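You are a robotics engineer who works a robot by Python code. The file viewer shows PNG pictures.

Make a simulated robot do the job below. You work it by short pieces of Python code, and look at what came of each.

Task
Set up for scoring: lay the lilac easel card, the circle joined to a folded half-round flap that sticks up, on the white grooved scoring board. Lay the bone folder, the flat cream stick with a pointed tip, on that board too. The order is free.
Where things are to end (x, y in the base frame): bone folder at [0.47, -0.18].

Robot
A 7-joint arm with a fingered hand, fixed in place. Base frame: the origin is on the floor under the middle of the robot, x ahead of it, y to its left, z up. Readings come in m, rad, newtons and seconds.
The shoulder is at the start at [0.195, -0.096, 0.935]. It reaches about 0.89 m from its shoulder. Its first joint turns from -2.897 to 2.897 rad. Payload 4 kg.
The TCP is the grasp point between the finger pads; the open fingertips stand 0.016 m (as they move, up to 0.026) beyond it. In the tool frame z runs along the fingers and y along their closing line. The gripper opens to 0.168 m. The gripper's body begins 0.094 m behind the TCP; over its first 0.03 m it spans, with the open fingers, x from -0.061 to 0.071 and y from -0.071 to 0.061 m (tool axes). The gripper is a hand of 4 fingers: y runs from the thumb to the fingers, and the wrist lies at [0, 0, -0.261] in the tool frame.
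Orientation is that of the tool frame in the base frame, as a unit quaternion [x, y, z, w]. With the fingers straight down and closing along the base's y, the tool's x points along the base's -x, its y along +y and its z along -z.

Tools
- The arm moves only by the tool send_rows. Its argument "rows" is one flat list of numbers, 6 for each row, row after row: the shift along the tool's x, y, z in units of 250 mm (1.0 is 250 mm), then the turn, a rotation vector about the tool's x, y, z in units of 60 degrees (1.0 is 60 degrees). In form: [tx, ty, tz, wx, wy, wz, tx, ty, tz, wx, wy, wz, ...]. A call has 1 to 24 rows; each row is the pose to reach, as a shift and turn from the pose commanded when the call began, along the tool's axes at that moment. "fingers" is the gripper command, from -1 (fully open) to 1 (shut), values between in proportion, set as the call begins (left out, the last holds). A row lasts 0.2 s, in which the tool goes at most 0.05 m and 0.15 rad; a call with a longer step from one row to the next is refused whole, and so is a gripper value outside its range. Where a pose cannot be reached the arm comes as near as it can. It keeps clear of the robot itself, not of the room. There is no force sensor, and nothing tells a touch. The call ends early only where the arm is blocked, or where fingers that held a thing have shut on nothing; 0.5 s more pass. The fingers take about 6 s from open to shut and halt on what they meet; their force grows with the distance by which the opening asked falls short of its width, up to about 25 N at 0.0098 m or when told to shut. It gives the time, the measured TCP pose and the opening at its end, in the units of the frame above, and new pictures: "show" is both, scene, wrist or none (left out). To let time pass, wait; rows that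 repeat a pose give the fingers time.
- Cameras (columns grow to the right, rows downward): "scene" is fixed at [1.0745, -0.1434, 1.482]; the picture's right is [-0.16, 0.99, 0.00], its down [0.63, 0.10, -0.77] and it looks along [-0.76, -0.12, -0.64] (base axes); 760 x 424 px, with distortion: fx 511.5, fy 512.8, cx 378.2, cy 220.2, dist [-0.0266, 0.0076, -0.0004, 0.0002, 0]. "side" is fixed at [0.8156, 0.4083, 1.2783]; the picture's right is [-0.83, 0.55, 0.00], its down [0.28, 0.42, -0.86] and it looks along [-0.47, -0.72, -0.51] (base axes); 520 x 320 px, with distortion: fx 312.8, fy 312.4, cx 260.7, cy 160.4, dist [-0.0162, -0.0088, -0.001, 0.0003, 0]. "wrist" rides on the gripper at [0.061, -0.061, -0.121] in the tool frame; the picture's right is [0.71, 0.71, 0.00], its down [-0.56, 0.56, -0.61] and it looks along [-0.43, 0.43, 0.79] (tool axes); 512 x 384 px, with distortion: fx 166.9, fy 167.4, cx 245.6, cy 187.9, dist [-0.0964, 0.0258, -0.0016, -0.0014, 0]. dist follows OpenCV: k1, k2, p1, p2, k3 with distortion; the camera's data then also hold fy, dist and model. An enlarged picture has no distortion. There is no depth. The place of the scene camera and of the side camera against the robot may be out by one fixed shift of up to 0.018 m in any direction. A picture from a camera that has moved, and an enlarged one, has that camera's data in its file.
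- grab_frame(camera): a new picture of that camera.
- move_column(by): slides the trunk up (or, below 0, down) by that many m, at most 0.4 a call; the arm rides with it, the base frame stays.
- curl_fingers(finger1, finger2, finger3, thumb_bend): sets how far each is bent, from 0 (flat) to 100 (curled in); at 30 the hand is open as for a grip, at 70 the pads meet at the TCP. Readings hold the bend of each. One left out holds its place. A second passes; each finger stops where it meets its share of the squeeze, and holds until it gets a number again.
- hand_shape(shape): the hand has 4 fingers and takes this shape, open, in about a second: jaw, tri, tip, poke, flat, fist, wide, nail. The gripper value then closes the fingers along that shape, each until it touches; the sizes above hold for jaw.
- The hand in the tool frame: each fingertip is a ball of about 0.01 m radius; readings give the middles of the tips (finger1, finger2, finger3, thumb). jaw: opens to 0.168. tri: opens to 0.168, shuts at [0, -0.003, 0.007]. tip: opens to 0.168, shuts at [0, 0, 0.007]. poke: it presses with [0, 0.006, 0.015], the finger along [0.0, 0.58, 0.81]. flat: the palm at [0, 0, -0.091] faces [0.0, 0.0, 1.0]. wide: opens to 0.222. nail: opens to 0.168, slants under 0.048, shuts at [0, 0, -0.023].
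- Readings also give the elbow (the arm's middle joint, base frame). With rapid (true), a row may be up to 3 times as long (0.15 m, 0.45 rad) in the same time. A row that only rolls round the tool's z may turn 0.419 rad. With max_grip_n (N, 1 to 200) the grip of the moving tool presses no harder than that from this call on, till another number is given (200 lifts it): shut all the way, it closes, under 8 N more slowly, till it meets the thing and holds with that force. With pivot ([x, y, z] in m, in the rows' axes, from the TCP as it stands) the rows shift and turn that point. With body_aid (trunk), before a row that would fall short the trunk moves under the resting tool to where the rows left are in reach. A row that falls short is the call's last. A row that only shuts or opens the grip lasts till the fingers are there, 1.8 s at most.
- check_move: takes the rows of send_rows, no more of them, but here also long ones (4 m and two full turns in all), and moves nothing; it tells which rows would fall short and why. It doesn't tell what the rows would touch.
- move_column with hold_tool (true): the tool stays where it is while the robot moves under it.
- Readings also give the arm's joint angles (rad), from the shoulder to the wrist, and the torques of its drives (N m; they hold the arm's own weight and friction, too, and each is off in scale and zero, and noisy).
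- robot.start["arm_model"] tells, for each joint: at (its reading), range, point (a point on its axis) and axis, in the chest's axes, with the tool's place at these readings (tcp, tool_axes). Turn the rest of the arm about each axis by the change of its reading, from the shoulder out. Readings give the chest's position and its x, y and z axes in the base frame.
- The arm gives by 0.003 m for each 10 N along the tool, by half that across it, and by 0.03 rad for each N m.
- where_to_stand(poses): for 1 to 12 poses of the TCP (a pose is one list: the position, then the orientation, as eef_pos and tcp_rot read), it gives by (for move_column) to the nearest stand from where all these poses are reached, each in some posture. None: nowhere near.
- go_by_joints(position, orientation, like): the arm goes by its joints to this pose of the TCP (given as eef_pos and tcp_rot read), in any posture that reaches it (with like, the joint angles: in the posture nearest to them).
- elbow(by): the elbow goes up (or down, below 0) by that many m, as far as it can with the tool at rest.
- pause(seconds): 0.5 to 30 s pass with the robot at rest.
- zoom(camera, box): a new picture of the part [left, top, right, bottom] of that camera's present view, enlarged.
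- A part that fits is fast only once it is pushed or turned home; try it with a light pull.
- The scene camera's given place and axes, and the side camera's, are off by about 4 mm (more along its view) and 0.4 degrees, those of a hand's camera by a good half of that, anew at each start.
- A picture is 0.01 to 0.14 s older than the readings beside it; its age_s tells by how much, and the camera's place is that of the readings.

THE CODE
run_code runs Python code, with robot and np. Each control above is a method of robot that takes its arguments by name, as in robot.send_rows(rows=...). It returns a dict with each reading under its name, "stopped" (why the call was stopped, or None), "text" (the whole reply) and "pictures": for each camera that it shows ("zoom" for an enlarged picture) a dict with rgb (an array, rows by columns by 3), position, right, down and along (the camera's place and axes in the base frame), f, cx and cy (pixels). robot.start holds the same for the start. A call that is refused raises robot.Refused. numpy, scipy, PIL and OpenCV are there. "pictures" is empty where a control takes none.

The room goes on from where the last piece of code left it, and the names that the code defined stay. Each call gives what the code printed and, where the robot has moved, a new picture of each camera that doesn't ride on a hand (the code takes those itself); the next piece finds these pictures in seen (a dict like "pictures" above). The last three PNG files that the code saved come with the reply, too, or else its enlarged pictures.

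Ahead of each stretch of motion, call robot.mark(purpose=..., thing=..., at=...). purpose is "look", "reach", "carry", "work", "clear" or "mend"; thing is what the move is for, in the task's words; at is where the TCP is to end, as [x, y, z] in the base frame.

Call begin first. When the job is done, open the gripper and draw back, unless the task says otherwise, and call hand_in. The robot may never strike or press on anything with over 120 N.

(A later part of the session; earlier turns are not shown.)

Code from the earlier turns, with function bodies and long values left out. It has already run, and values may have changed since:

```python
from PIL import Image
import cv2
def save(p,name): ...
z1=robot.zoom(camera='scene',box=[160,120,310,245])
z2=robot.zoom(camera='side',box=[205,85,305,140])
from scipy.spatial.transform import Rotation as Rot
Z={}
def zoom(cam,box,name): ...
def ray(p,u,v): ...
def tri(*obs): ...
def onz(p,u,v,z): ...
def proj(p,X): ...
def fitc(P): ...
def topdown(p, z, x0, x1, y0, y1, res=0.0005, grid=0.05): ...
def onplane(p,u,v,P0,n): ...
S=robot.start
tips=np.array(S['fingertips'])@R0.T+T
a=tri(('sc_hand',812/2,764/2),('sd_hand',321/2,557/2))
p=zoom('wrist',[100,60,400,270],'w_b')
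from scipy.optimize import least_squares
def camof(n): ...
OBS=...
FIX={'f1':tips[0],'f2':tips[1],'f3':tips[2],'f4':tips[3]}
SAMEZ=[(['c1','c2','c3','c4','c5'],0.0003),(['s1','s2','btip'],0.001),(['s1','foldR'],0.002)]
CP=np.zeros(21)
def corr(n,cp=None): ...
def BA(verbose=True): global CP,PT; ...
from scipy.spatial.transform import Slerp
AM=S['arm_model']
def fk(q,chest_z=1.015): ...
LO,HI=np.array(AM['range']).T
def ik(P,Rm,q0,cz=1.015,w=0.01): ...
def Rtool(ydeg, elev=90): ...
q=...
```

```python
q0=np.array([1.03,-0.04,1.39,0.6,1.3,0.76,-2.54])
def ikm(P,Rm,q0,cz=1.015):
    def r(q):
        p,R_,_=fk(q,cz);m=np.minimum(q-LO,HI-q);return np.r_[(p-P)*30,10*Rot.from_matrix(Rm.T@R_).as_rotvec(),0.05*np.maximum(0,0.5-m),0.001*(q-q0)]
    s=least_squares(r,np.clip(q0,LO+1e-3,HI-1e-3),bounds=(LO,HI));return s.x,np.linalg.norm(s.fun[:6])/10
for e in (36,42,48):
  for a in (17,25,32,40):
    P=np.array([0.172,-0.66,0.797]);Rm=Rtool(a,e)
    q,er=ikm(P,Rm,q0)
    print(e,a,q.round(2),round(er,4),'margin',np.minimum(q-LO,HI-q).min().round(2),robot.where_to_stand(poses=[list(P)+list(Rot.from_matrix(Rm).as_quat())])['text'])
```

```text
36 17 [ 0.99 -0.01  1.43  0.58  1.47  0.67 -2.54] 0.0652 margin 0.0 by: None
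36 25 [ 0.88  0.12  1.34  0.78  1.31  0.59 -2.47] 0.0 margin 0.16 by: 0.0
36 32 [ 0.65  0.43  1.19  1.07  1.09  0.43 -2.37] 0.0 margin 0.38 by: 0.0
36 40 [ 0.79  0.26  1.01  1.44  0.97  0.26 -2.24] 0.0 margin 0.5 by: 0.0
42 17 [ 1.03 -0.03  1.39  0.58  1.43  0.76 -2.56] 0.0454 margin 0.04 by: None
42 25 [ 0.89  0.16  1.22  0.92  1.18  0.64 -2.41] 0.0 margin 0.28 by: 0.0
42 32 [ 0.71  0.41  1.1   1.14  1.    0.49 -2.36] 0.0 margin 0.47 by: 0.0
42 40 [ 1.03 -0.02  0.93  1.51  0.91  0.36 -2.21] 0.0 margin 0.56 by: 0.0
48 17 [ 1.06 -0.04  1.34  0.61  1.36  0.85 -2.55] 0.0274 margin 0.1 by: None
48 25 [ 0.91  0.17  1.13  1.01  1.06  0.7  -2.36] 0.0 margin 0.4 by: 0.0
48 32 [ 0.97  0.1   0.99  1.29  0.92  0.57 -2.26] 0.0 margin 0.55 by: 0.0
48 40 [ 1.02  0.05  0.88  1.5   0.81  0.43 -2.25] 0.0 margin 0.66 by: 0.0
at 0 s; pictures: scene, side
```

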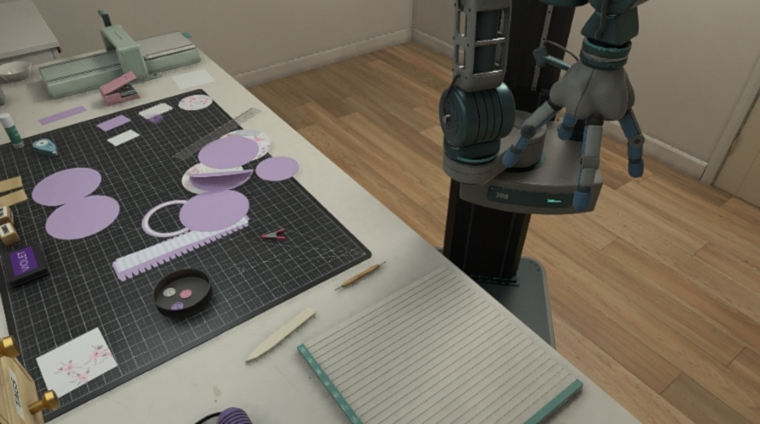

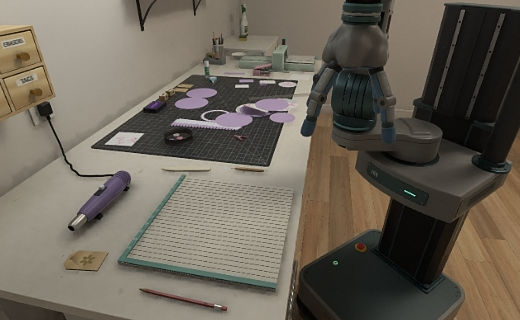

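```python
CMD=[np.array(S['eef_pos']),Rot.from_quat(S['tcp_rot']).as_matrix()]
def gval(o): return float(np.clip(1-o/0.084,-1,1))
def mkrows(poses):
    P0,R0_=CMD;rows=[]
    for P,Rm in poses:
        rows+=list(R0_.T@(np.array(P)-P0)/0.25)+list(Rot.from_matrix(R0_.T@Rm).as_rotvec()/np.radians(60))
    return [float(x) for x in rows]
def line(P,Rm,n,ease=True,start=None):
    P0,R0_=start or CMD;sl=Slerp([0,1],Rot.from_matrix([R0_,Rm]));out=[]
    for i in range(1,n+1):
        t=i/n;s=(0.5*t+0.5*(3*t*t-2*t**3)) if ease else t
        out.append((P0+(np.array(P)-P0)*s,sl(min(s,1)).as_matrix()))
    return out
def go(poses,**kw):
    global last
    last=robot.send_rows(rows=mkrows(poses),**kw)
    CMD[0]=np.array(poses[-1][0]);CMD[1]=poses[-1][1]
    print(last['text']);print('stopped',last['stopped'],'err',(np.array(last['eef_pos'])-CMD[0]).round(4),(Rot.from_quat(last['tcp_rot'])*Rot.from_matrix(CMD[1]).inv()).as_rotvec().round(3))
    return last
def wtips(r=None):
    r=r or last;return (np.array(r['fingertips'])@Rot.from_quat(r['tcp_rot']).as_matrix().T+r['eef_pos']).round(4)
path=line([0.560,-0.387,0.815],Rtool(57),22)
print(robot.check_move(rows=mkrows(path))['text'])
robot.mark(purpose='reach',thing='bone folder',at=[0.560,-0.387,0.815])
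r=robot.hand_shape(shape='nail');print(r['fingertips'])
go(path,fingers=gval(0.032),show='wrist');print(wtips())
save(last['pictures']['wrist'],'w.png')
```

```text
every row is in reach
fingertips at the last pose, as now bent (base frame): [[0.481, -0.336, 0.807], [0.61, -0.309, 0.807], [0.637, -0.437, 0.807], [0.509, -0.465, 0.807]]
[[0.1195, 0.0004, -0.0098], [-0.0001, 0.093, 0.007], [-0.1199, 0.0007, -0.0089], [-0.0006, -0.0928, 0.0067]]
time: 5.8
eef_pos: [0.559, -0.3871, 0.8133]
tcp_rot: [0.283, 0.959, 0.003, 0.001]
finger_gap: 0.0316
shape: nail
bend: [4.0, 70.0, 4.0, 45.0]
fingertips: [[0.1239, -0.0004, -0.0126], [0.0006, 0.0249, -0.023], [-0.1245, 0.0011, -0.0138], [-0.0001, -0.0248, -0.0234]]
joint angles: [0.791, -0.175, 0.726, 1.37, -0.005, 1.044, -1.609]
joint torques: [0.17, -0.79, -16.24, -6.9, 0.16, -0.17, 0.01]
elbow: [0.3416, -0.2341, 1.1881]
joints allow a turn about the tool's z of: [4.712, -1.396]
trunk travel left (down, up): [-0.499, 0.091]
chest position: [-0.0004, -0.0002, 1.0149]
chest axes: [[1.0, 0.0, 0.0], [0.0, 1.0, 0.0001], [0.0, -0.0001, 1.0]]
stopped None err [-0.001  -0.0001 -0.0017] [ 0.005 -0.004  0.002]
[[ 0.4547 -0.3202  0.8259]
 [ 0.5719 -0.366   0.8365]
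 [ 0.6641 -0.4538  0.8271]
 [ 0.5455 -0.4081  0.8365]]
at 6 s; pictures: scene, side, w.png
```

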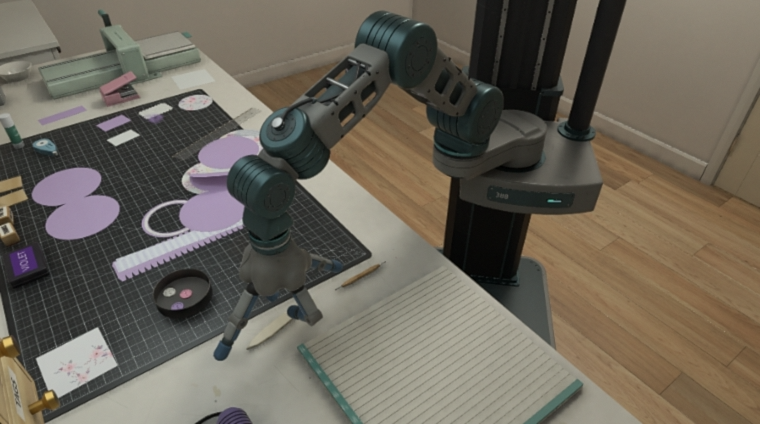

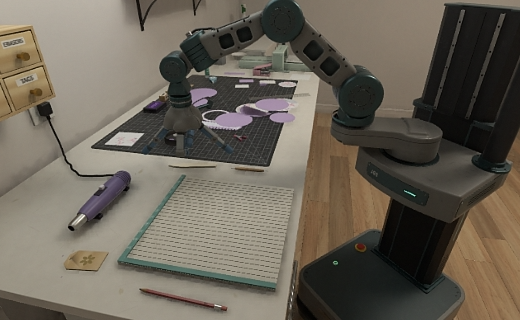

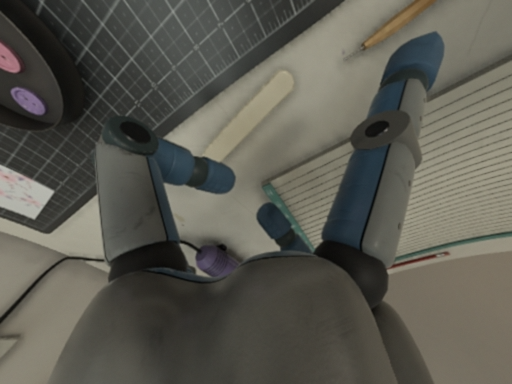

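```python
def big(n,k=2):
    im=Image.open(n+'.png'); im.resize((im.width*k,im.height*k),Image.LANCZOS).save(n+'.png')
zoom('scene',[200,240,370,375],'sc_h2');big('sc_h2')
zoom('side',[130,95,270,185],'sd_h2');big('sd_h2',3)
zoom('wrist',[150,30,400,250],'w_2');big('w_2')
R2=last
```

```text
sc_h2 3.11 times; it has an f, cx and cy of its own (422, 760, 3) 1590.8 671.4 -61.6
sd_h2 3.55 times; it has an f, cx and cy of its own (321, 520, 3) 1110.3 476.2 233.0
w_2 1.60 times; it has an f, cx and cy of its own (384, 512, 3) 267.3 202.8 275.4
at 6 s; pictures: sc_h2.png, sd_h2.png, w_2.png
```

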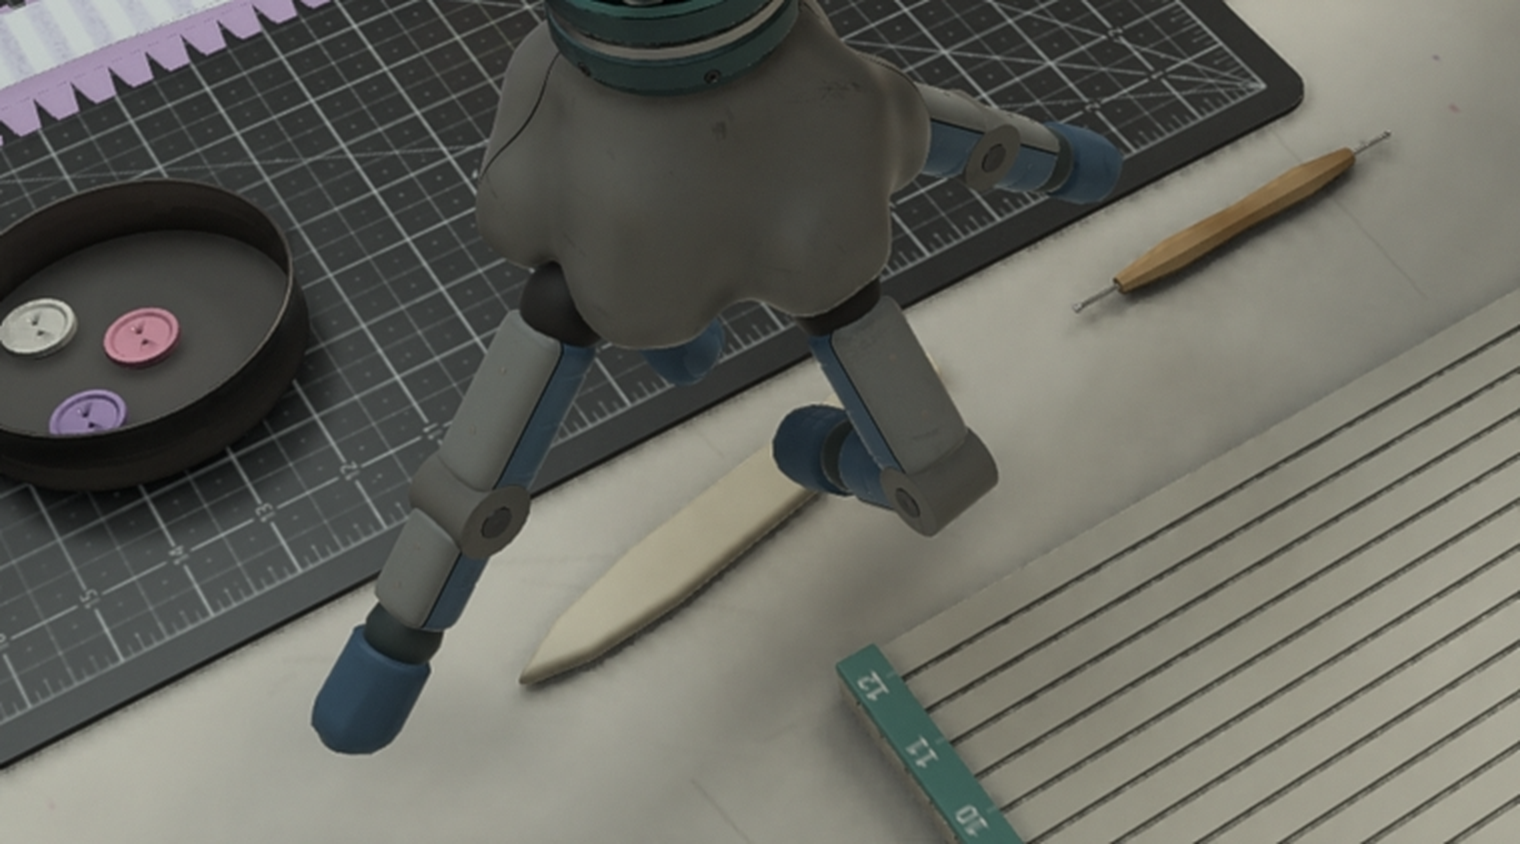

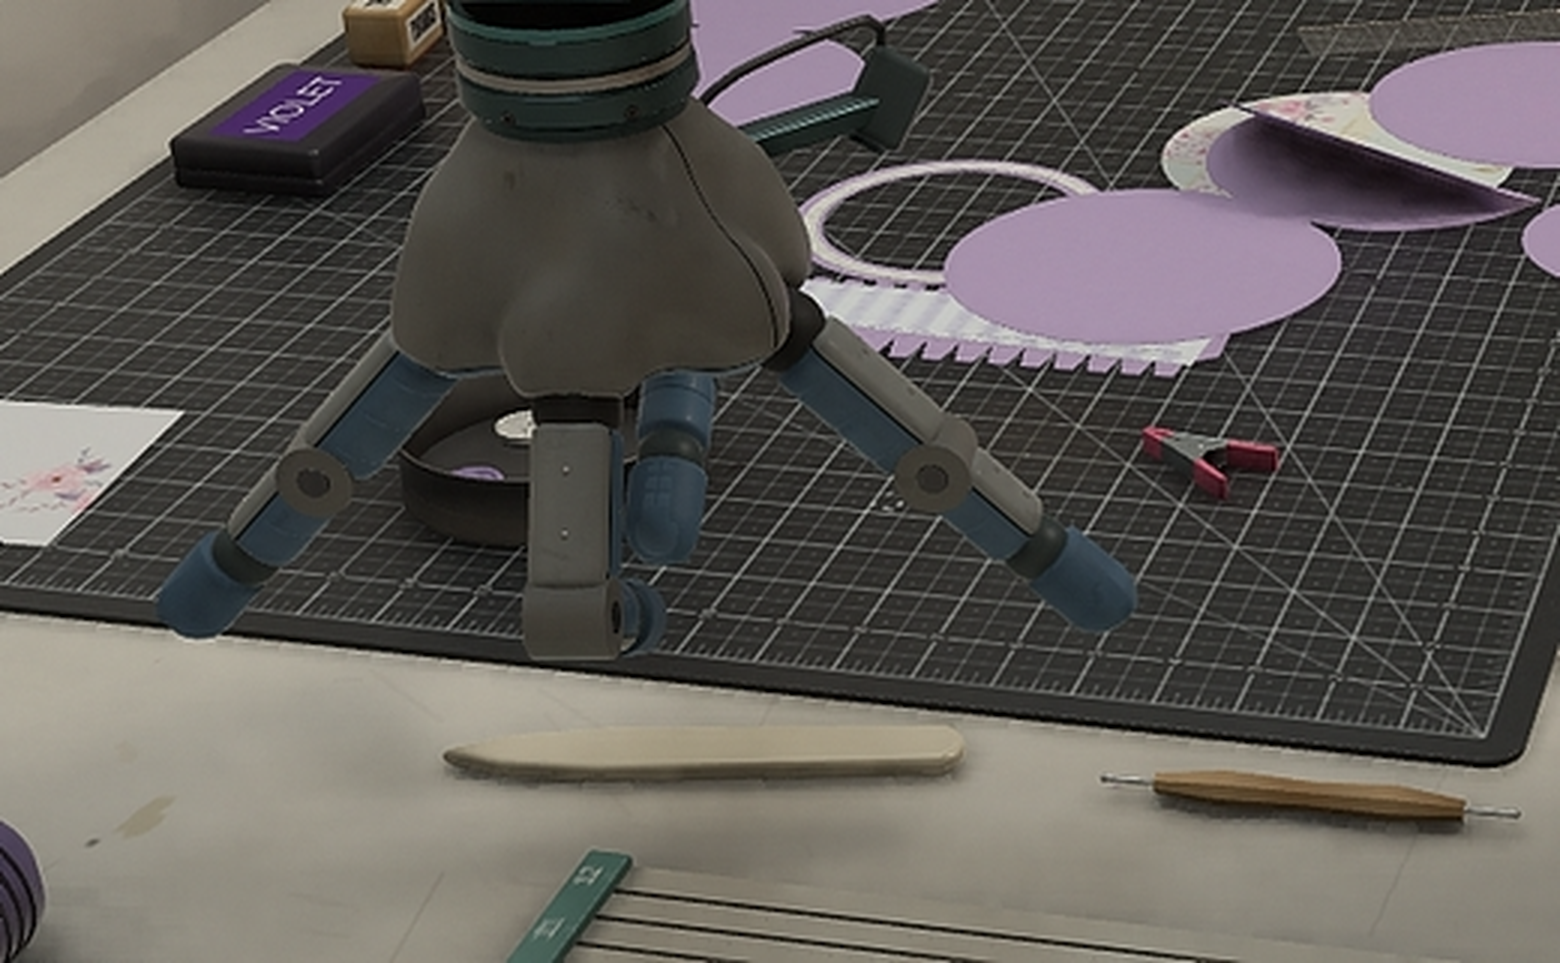

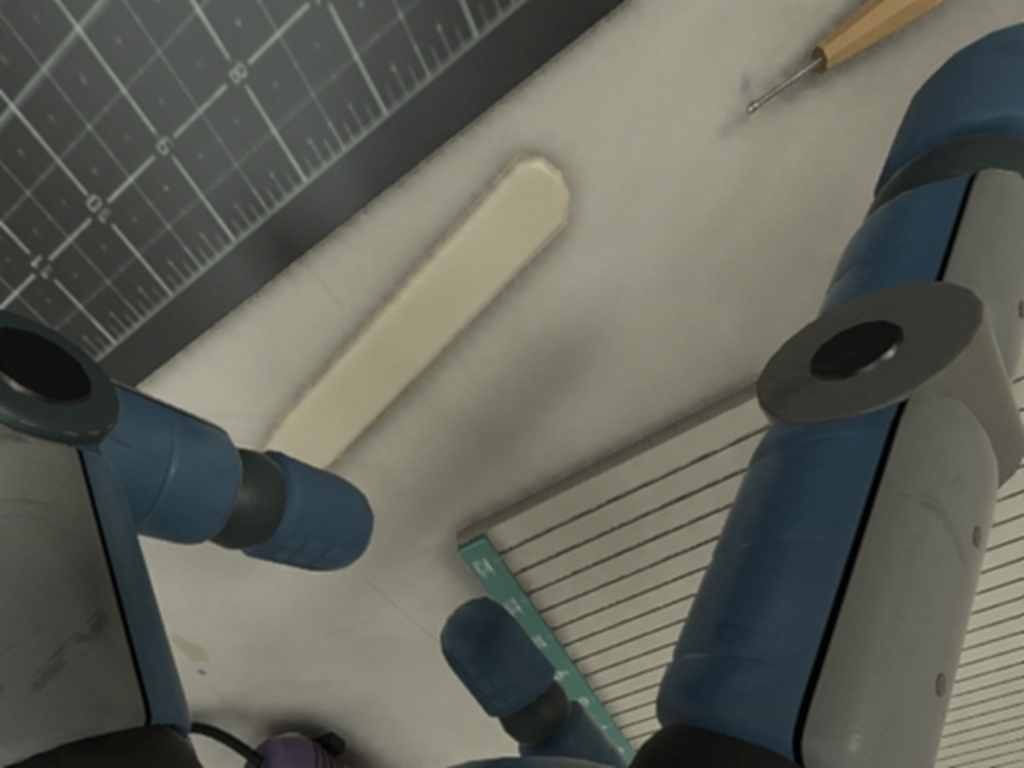

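```python
def add(n,k,lst,s=1):
    for nm,u,v in lst: OBS.append((n,(u+0.5)/k-0.5,(v+0.5)/k-0.5,nm,s))
add('w_2',2,[('s1',751,108),('c1',459,547),('c2',485,535),('m8',237,73),('m9',164,146),('m10',97,208),('m11',39,266),('s3',820,59)],0.7)
add('sc_bone',1,[('m8',307,4),('m9',246,33),('m10',183,63),('m11',119,95),('m12',53,127)],1.5)
add('sc_h2',2,[('s1',1077,307),('s2',1387,134),('s3',1119,286),('m11',431,433),('m12',349,471),('mc',1263,86),('c1',837,664),('c2',874,644),('btip',520,682)],1)
add('sd_h2',3,[('s1',1104,778),('s2',1517,814),('s3',1156,783),('mc',1483,736),('c1',591,850),('c2',632,854),('btip',445,757)],0.7)
SAMEZ.append((['m8','m9','m10','m11','m12','mc'],0.0002));SAMEZ.append((['s1','s2','s3'],0.0003))
wt=wtips(R2);FIX.update(g1=wt[0],g2=wt[1],g3=wt[2])
add('sc_h2',2,[('g1',1092,168),('g3',350,718),('g2',806,446)],3)
add('sd_h2',3,[('g1',1104,598),('g3',193,603)],2)
BA()
zt=PT['m9'][2]-0.003+0.006
a=topdown(corr('w_2'),zt,0.48,0.65,-0.45,-0.33,res=0.00025,grid=0.02);b=topdown(corr('sc_bone'),zt,0.48,0.65,-0.45,-0.33,res=0.00025,grid=0.02)
Image.fromarray(np.hstack([a,b])).save('td.png')
zoom('side',[165,155,225,180],'sd_b2');big('sd_b2',3)
```

```text
cost 556.5963334097659 [[ 0.0076 -0.0006 -0.0015]
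 [ 0.0004 -0.0022 -0.0024]
 [-0.0066 -0.0007  0.001 ]
 [-0.0014  0.0024  0.0021]
 [-0.0043  0.001  -0.0023]
 [-0.0004 -0.0009  0.001 ]
 [ 0.0014 -0.001   0.0002]]
bc [ 0.3599 -0.1265  0.7675] [0.0009 0.001  0.002 ]
btip [ 0.6145 -0.4422  0.7623] [0.0009 0.001  0.0011]
c1 [ 0.593  -0.3594  0.7713] [0.0008 0.0007 0.0009]
c2 [ 0.5849 -0.3512  0.7713] [0.0008 0.0007 0.0009]
c3 [0.5924 0.1058 0.7712] [0.0011 0.0009 0.0009]
c4 [0.5836 0.0972 0.7712] [0.0011 0.0009 0.0009]
c5 [ 0.8252 -0.1236  0.7712] [0.0013 0.0018 0.0009]
foldR [ 0.0956 -0.6139  0.7641] [0.0029 0.0024 0.0021]
m10 [ 0.5081 -0.4831  0.763 ] [0.0008 0.0009 0.001 ]
m11 [ 0.5264 -0.5011  0.763 ] [0.0008 0.0009 0.001 ]
m12 [ 0.5442 -0.519   0.763 ] [0.001 0.001 0.001]
m8 [ 0.4726 -0.4468  0.763 ] [0.0008 0.0008 0.001 ]
m9 [ 0.4905 -0.4647  0.763 ] [0.0008 0.0008 0.001 ]
mc [ 0.3466 -0.2868  0.763 ] [0.0012 0.0009 0.001 ]
s1 [ 0.4527 -0.3248  0.7649] [0.0008 0.0007 0.0009]
s2 [ 0.3643 -0.2436  0.7648] [0.001  0.0008 0.001 ]
s3 [ 0.4416 -0.3143  0.7649] [0.0008 0.0007 0.0009]
big ('sc_bone', 184, 358, 'btip', 2) [  1.8 -20.4]
big ('sd_bone', 77, 154, 'btip', 2) [15.3 -7.5]
big ('sc_h2', 259.75, 340.75, 'btip', 1) [-0.7 14.6]
big ('sd_h2', 148.0, 252.0, 'btip', 0.7) [-11.4   5. ]
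big ('sc_h2', 545.75, 83.75, 'g1', 3) [-2.   0.9]
sd_b2 8.64 times; it has an f, cx and cy of its own (321, 520, 3) 2701.8 828.2 98.5
at 6 s; pictures: td.png, sd_b2.png
```

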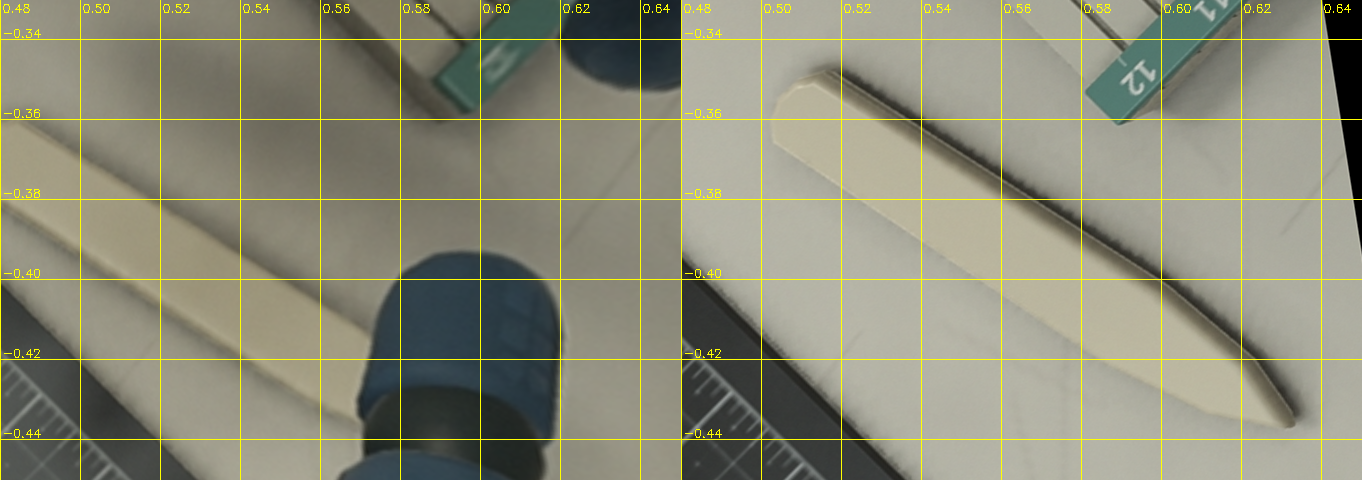

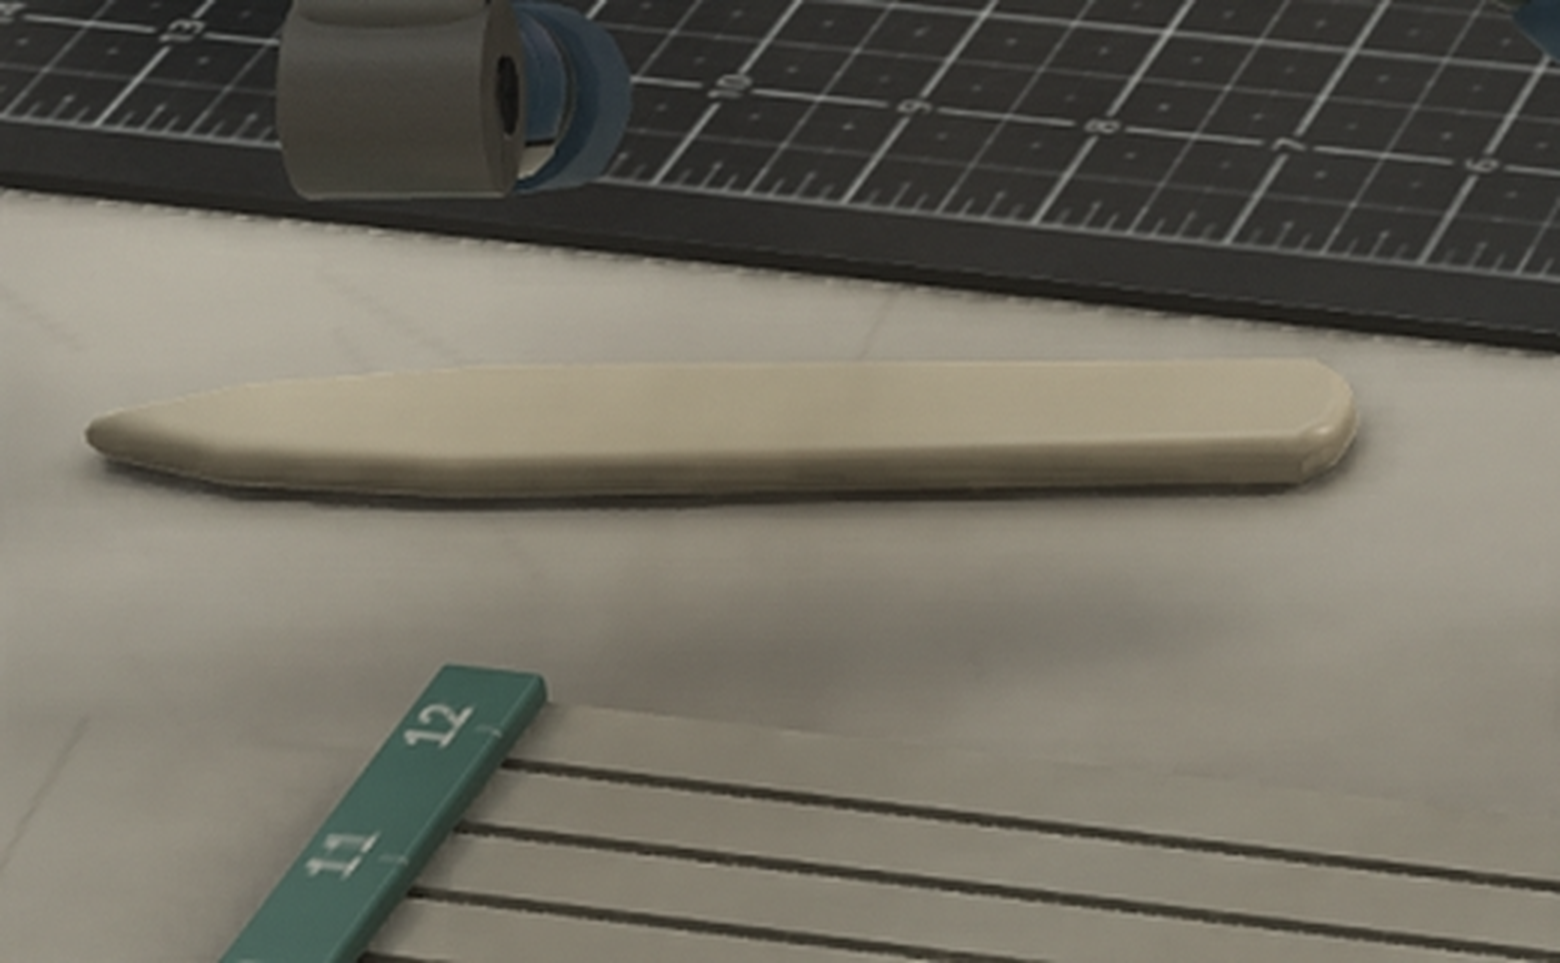

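```python
OBS[:]=[(n,u,v,('btip2' if (k=='btip' and n in('sc_h2','sd_h2')) else k),s) for n,u,v,k,s in OBS]
add('sd_b2',3,[('m8',1101,125),('m9',910,105),('m10',730,86),('c1',444,665),('c2',541,675),('btip2',87,435)],1.2)
SAMEZ.append((['btip','btip2'],0.0003))
BA()
zt=PT['m9'][2]-0.003+0.006
zoom('wrist',[150,30,400,250],'w_2b');zoom('scene',[230,285,340,370],'sc_b2')
ims=[topdown(corr(n),zt,0.45,0.63,-0.47,-0.34,res=0.00025,grid=0.02) for n in('w_2b','sc_b2','sd_b2','w_2')]
Image.fromarray(np.vstack([np.hstack(ims[:2]),np.hstack(ims[2:])])).save('td.png')
zoom('side',[205,85,305,140],'sd_c2')
Image.fromarray(np.hstack([Z['z2']['rgb'],Z['sd_c2']['rgb']])).save('cmp.png')
```

```text
cost 17.9121964344215 [[ 0.0078 -0.0003 -0.0025]
 [ 0.0004 -0.002  -0.0035]
 [-0.0052 -0.0011  0.0003]
 [-0.0011  0.0024  0.0029]
 [-0.003   0.0007 -0.001 ]
 [-0.0004 -0.0008  0.0008]
 [ 0.0012 -0.001   0.0001]]
bc [ 0.36   -0.1265  0.7678] [0.0009 0.001  0.002 ]
btip [ 0.6309 -0.4373  0.7631] [0.001  0.0011 0.0011]
btip2 [ 0.6064 -0.4446  0.7629] [0.0009 0.001  0.001 ]
c1 [ 0.5931 -0.3594  0.7715] [0.0008 0.0007 0.0009]
c2 [ 0.585  -0.3513  0.7715] [0.0008 0.0007 0.0009]
c3 [0.5925 0.1058 0.7715] [0.0011 0.0009 0.0009]
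c4 [0.5837 0.0972 0.7715] [0.0011 0.0009 0.0009]
c5 [ 0.8246 -0.1237  0.7715] [0.0013 0.0018 0.0009]
foldR [ 0.0949 -0.6148  0.7641] [0.0028 0.0024 0.002 ]
m10 [ 0.5081 -0.4832  0.7628] [0.0008 0.0008 0.0009]
m11 [ 0.5265 -0.5013  0.7628] [0.0008 0.0009 0.0009]
m12 [ 0.5444 -0.5191  0.7629] [0.001 0.001 0.001]
m8 [ 0.4725 -0.447   0.7629] [0.0008 0.0008 0.0009]
m9 [ 0.4906 -0.4649  0.7629] [0.0008 0.0008 0.0009]
mc [ 0.3462 -0.2872  0.7629] [0.0011 0.0009 0.001 ]
s1 [ 0.4527 -0.3249  0.7652] [0.0008 0.0007 0.0009]
s2 [ 0.3642 -0.2437  0.7651] [0.001  0.0008 0.0009]
s3 [ 0.4415 -0.3144  0.7651] [0.0008 0.0007 0.0009]
w_2b 1.60 times; it has an f, cx and cy of its own (384, 512, 3) 267.3 202.8 275.4
sc_b2 4.93 times; it has an f, cx and cy of its own (422, 760, 3) 2522.8 841.4 -319.0
sd_c2 5.20 times; it has an f, cx and cy of its own (321, 520, 3) 1626.0 289.6 409.9
at 6 s; pictures: td.png, sd_c2.png, cmp.png
```

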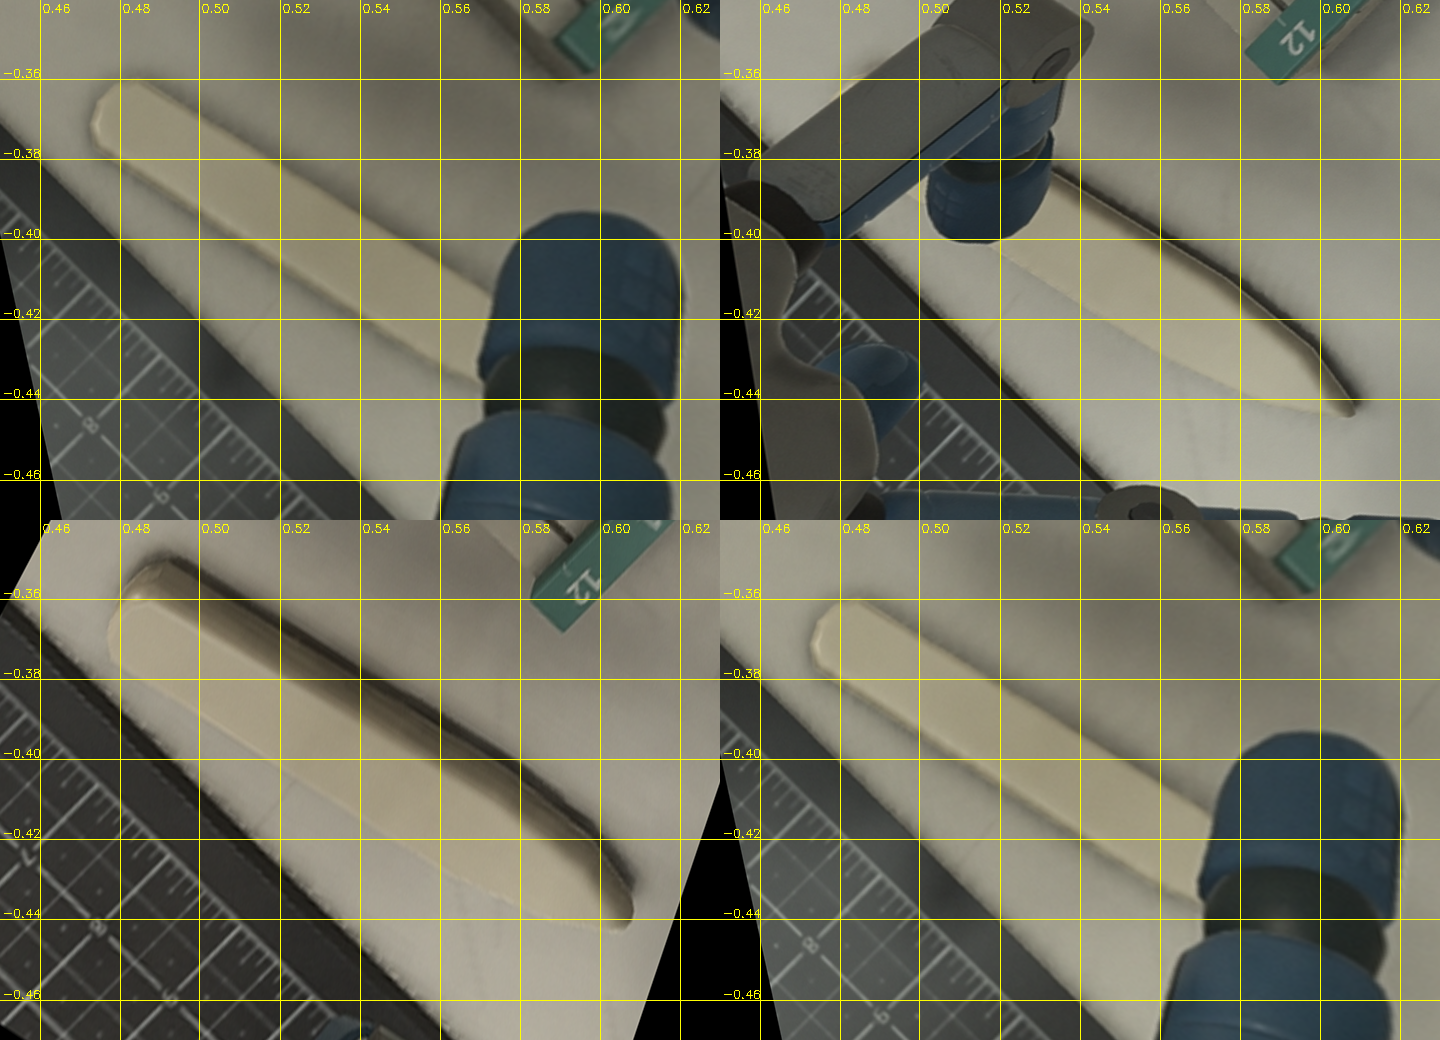

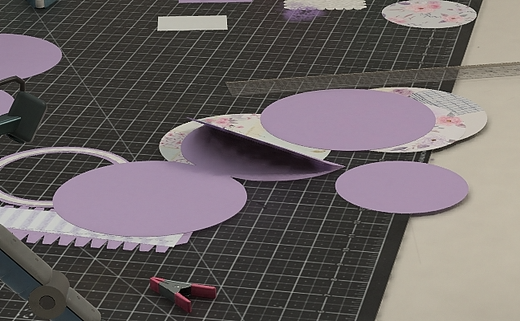

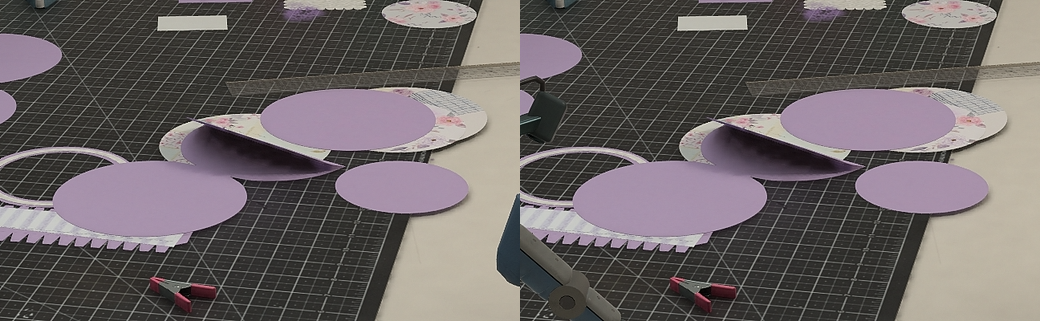

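```python
G=np.array([0.5352,-0.4010,0.7765])
robot.mark(purpose='reach',thing='bone folder',at=G.tolist())
r=robot.hand_shape(shape='tip');print(r['fingertips'],r['finger_gap'])
n=int(np.clip(np.ceil((r['finger_gap']-0.032)/0.168*6/0.2)-2,6,24))
go(line([G[0],G[1],0.792],Rtool(58.8),n),fingers=gval(0.032));print(wtips())
zoom('wrist',[150,60,350,270],'w_3');big('w_3')
zoom('scene',[230,285,340,370],'sc_b3');big('sc_b3')
zoom('side',[155,135,235,180],'sd_b3');big('sd_b3')
```

```text
[[0.1239, -0.0004, -0.0126], [-0.0007, 0.0894, 0.0078], [-0.1245, 0.0011, -0.0138], [0.0001, -0.0886, 0.0079]] 0.164
time: 11.6
eef_pos: [0.5352, -0.4013, 0.7904]
tcp_rot: [0.271, 0.963, -0.001, -0.002]
finger_gap: 0.0316
shape: tip
bend: [5.0, 63.0, 5.0, 62.0]
fingertips: [[0.1239, -0.0004, -0.0126], [-0.0007, 0.0247, 0.0064], [-0.1245, 0.0011, -0.0138], [-0.0003, -0.0251, 0.0068]]
joint angles: [0.829, -0.176, 0.735, 1.442, 0.005, 0.967, -1.682]
joint torques: [0.08, -0.13, -15.87, -7.08, 0.06, -0.08, 0.02]
elbow: [0.3317, -0.2455, 1.1851]
joints allow a turn about the tool's z of: [4.887, -1.396]
trunk travel left (down, up): [-0.499, 0.091]
chest position: [-0.0003, -0.0003, 1.0149]
chest axes: [[1.0, 0.0, -0.0001], [0.0, 1.0, 0.0002], [0.0001, -0.0002, 1.0]]
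stopped None err [ 0.     -0.0003 -0.0016] [-0.001  0.004 -0.004]
[[ 0.4293 -0.337   0.8034]
 [ 0.5487 -0.3806  0.7839]
 [ 0.6421 -0.4653  0.8038]
 [ 0.5223 -0.4229  0.7837]]
w_3 1.71 times; it has an f, cx and cy of its own (384, 512, 3) 285.1 246.6 234.9
sc_b3 4.93 times; it has an f, cx and cy of its own (422, 760, 3) 2522.8 841.4 -319.0
sd_b3 6.48 times; it has an f, cx and cy of its own (321, 520, 3) 2027.0 686.3 178.9
at 12 s; pictures: scene, side, w_3.png, sc_b3.png, sd_b3.png
```

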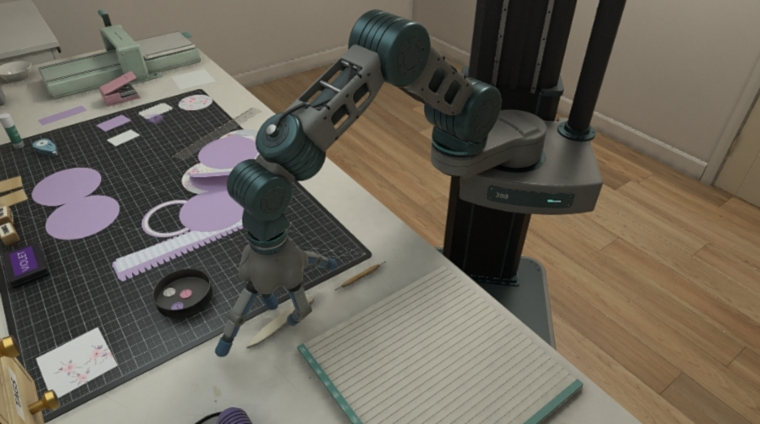

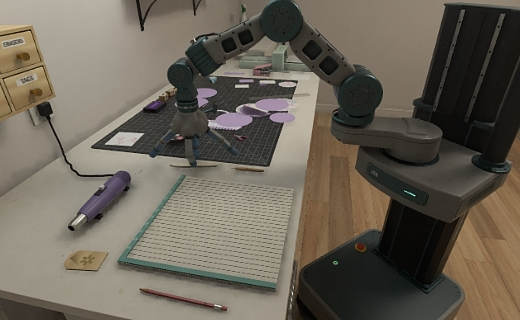

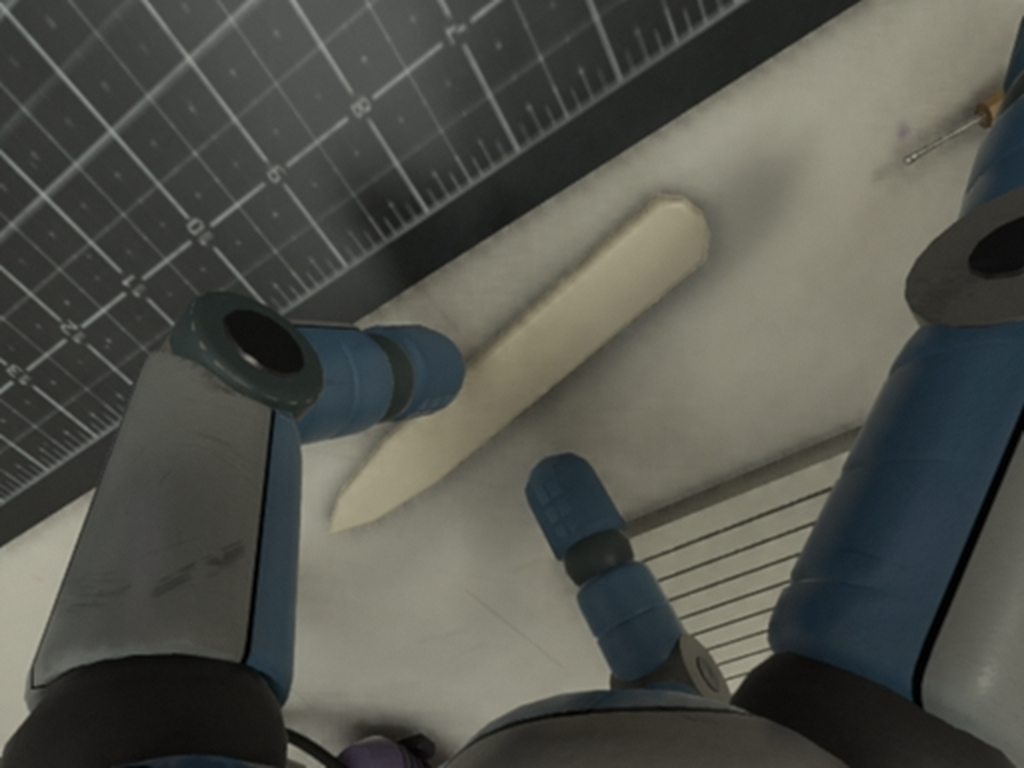

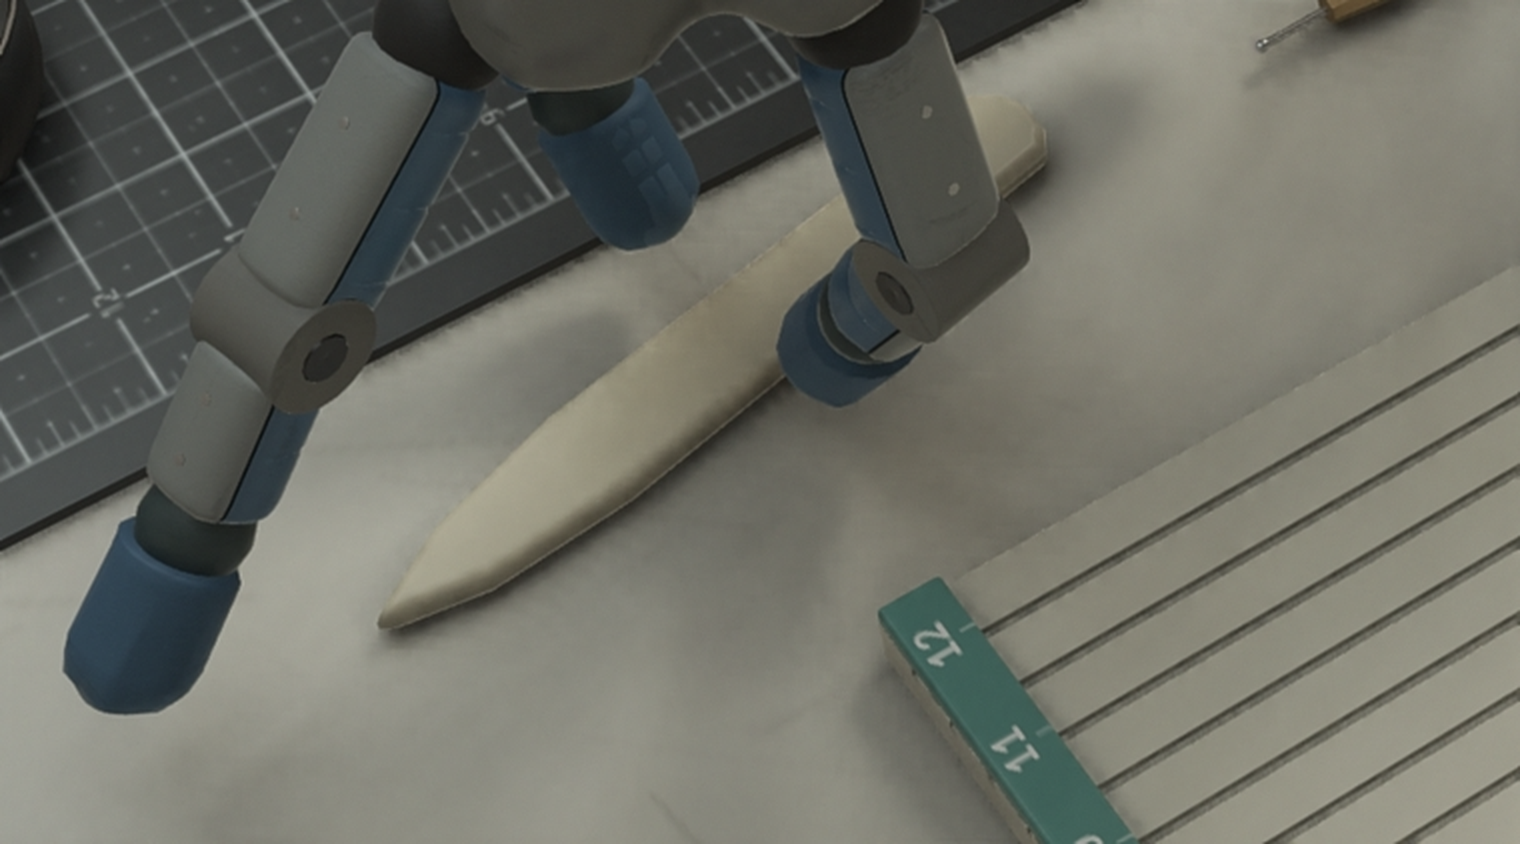

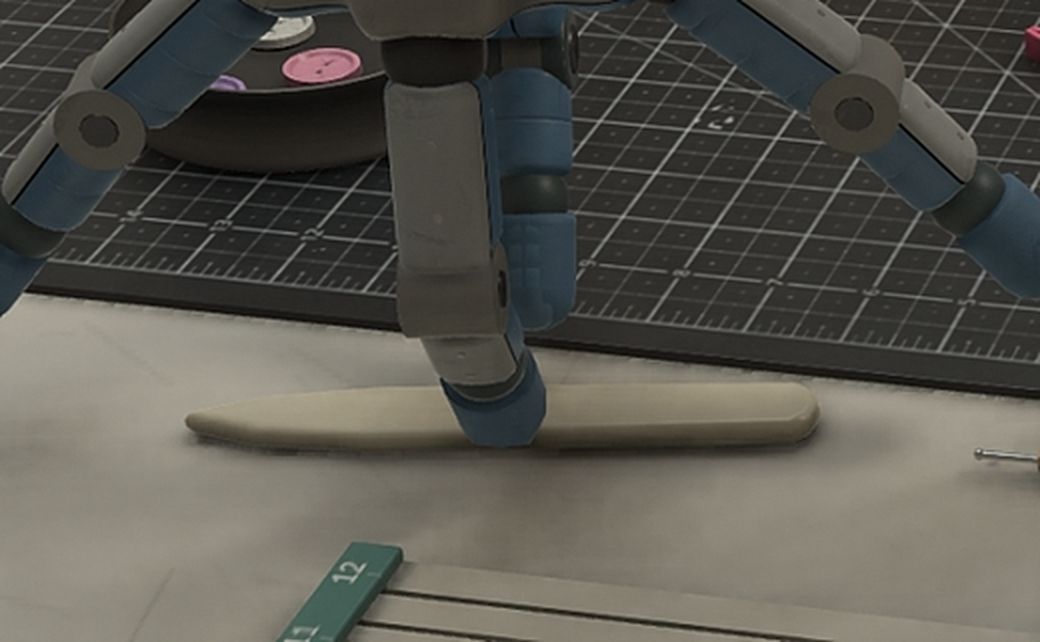

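```python
R3=last
add('w_3',2,[('s1',909,160),('m8',361,107),('m9',276,174),('m10',198,232),('m11',133,286),('m12',71,332),('s3',984,116),('btip2',332,530)],0.7)
add('sc_b3',2,[('s1',1262,44),('m9',491,117),('m12',106,302),('c1',879,611),('c2',939,577),('btip2',381,625)],1.5)
BA(False);print({k:PT[k].round(4) for k in('m9','btip2','c1','s1')})
Rm=Rot.from_quat(R3['tcp_rot']).as_matrix();T=np.array(R3['eef_pos'])
kn=tri((corr('sc_b3'),895/2,293/2),(corr('sd_b3'),502/2,290/2));print('knuckle',kn,Rm.T@(kn[0]-T))
tq0=np.array(R3['joint torques'])
go(line([G[0],G[1]-0.0003,0.7770],Rtool(58.8),5));print(wtips(),np.array(last['joint torques'])-tq0)
zoom('wrist',[150,60,350,270],'w_4');big('w_4')
zoom('scene',[245,295,325,355],'sc_b4');big('sc_b4')
```

```text
{'m9': array([ 0.4904, -0.4649,  0.763 ]), 'btip2': array([ 0.6052, -0.4449,  0.7625]), 'c1': array([ 0.5931, -0.3592,  0.7717]), 's1': array([ 0.4526, -0.3247,  0.7655])}
knuckle (array([ 0.5546, -0.3621,  0.8177]), [0.0063, 0.0063]) [ 0.00398141  0.04348216 -0.02741788]
time: 12.8
eef_pos: [0.5354, -0.4012, 0.7763]
tcp_rot: [0.271, 0.963, -0.001, -0.001]
finger_gap: 0.0317
shape: tip
bend: [5.0, 63.0, 5.0, 62.0]
fingertips: [[0.1239, -0.0004, -0.0126], [-0.0007, 0.0247, 0.0064], [-0.1245, 0.0011, -0.0138], [-0.0003, -0.0251, 0.0068]]
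joint angles: [0.827, -0.176, 0.761, 1.449, 0.005, 0.934, -1.681]
joint torques: [-0.33, -0.32, -15.48, -5.95, 0.0, -0.13, 0.07]
elbow: [0.3369, -0.25, 1.182]
joints allow a turn about the tool's z of: [4.887, -1.396]
trunk travel left (down, up): [-0.499, 0.091]
chest position: [-0.0004, -0.0002, 1.0149]
chest axes: [[1.0, 0.0, 0.0], [0.0, 1.0, 0.0001], [0.0, -0.0001, 1.0]]
stopped None err [ 0.0002  0.0001 -0.0007] [-0.001  0.002 -0.004]
[[ 0.4295 -0.3369  0.7891]
 [ 0.5489 -0.3805  0.7698]
 [ 0.6422 -0.4652  0.7899]
 [ 0.5225 -0.4228  0.7696]] [-0.41 -0.19  0.39  1.13 -0.06 -0.05  0.05]
w_4 1.71 times; it has an f, cx and cy of its own (384, 512, 3) 285.1 246.6 234.9
sc_b4 6.99 times; it has an f, cx and cy of its own (422, 760, 3) 3573.1 1033.2 -521.8
at 13 s; pictures: scene, side, w_4.png, sc_b4.png
```

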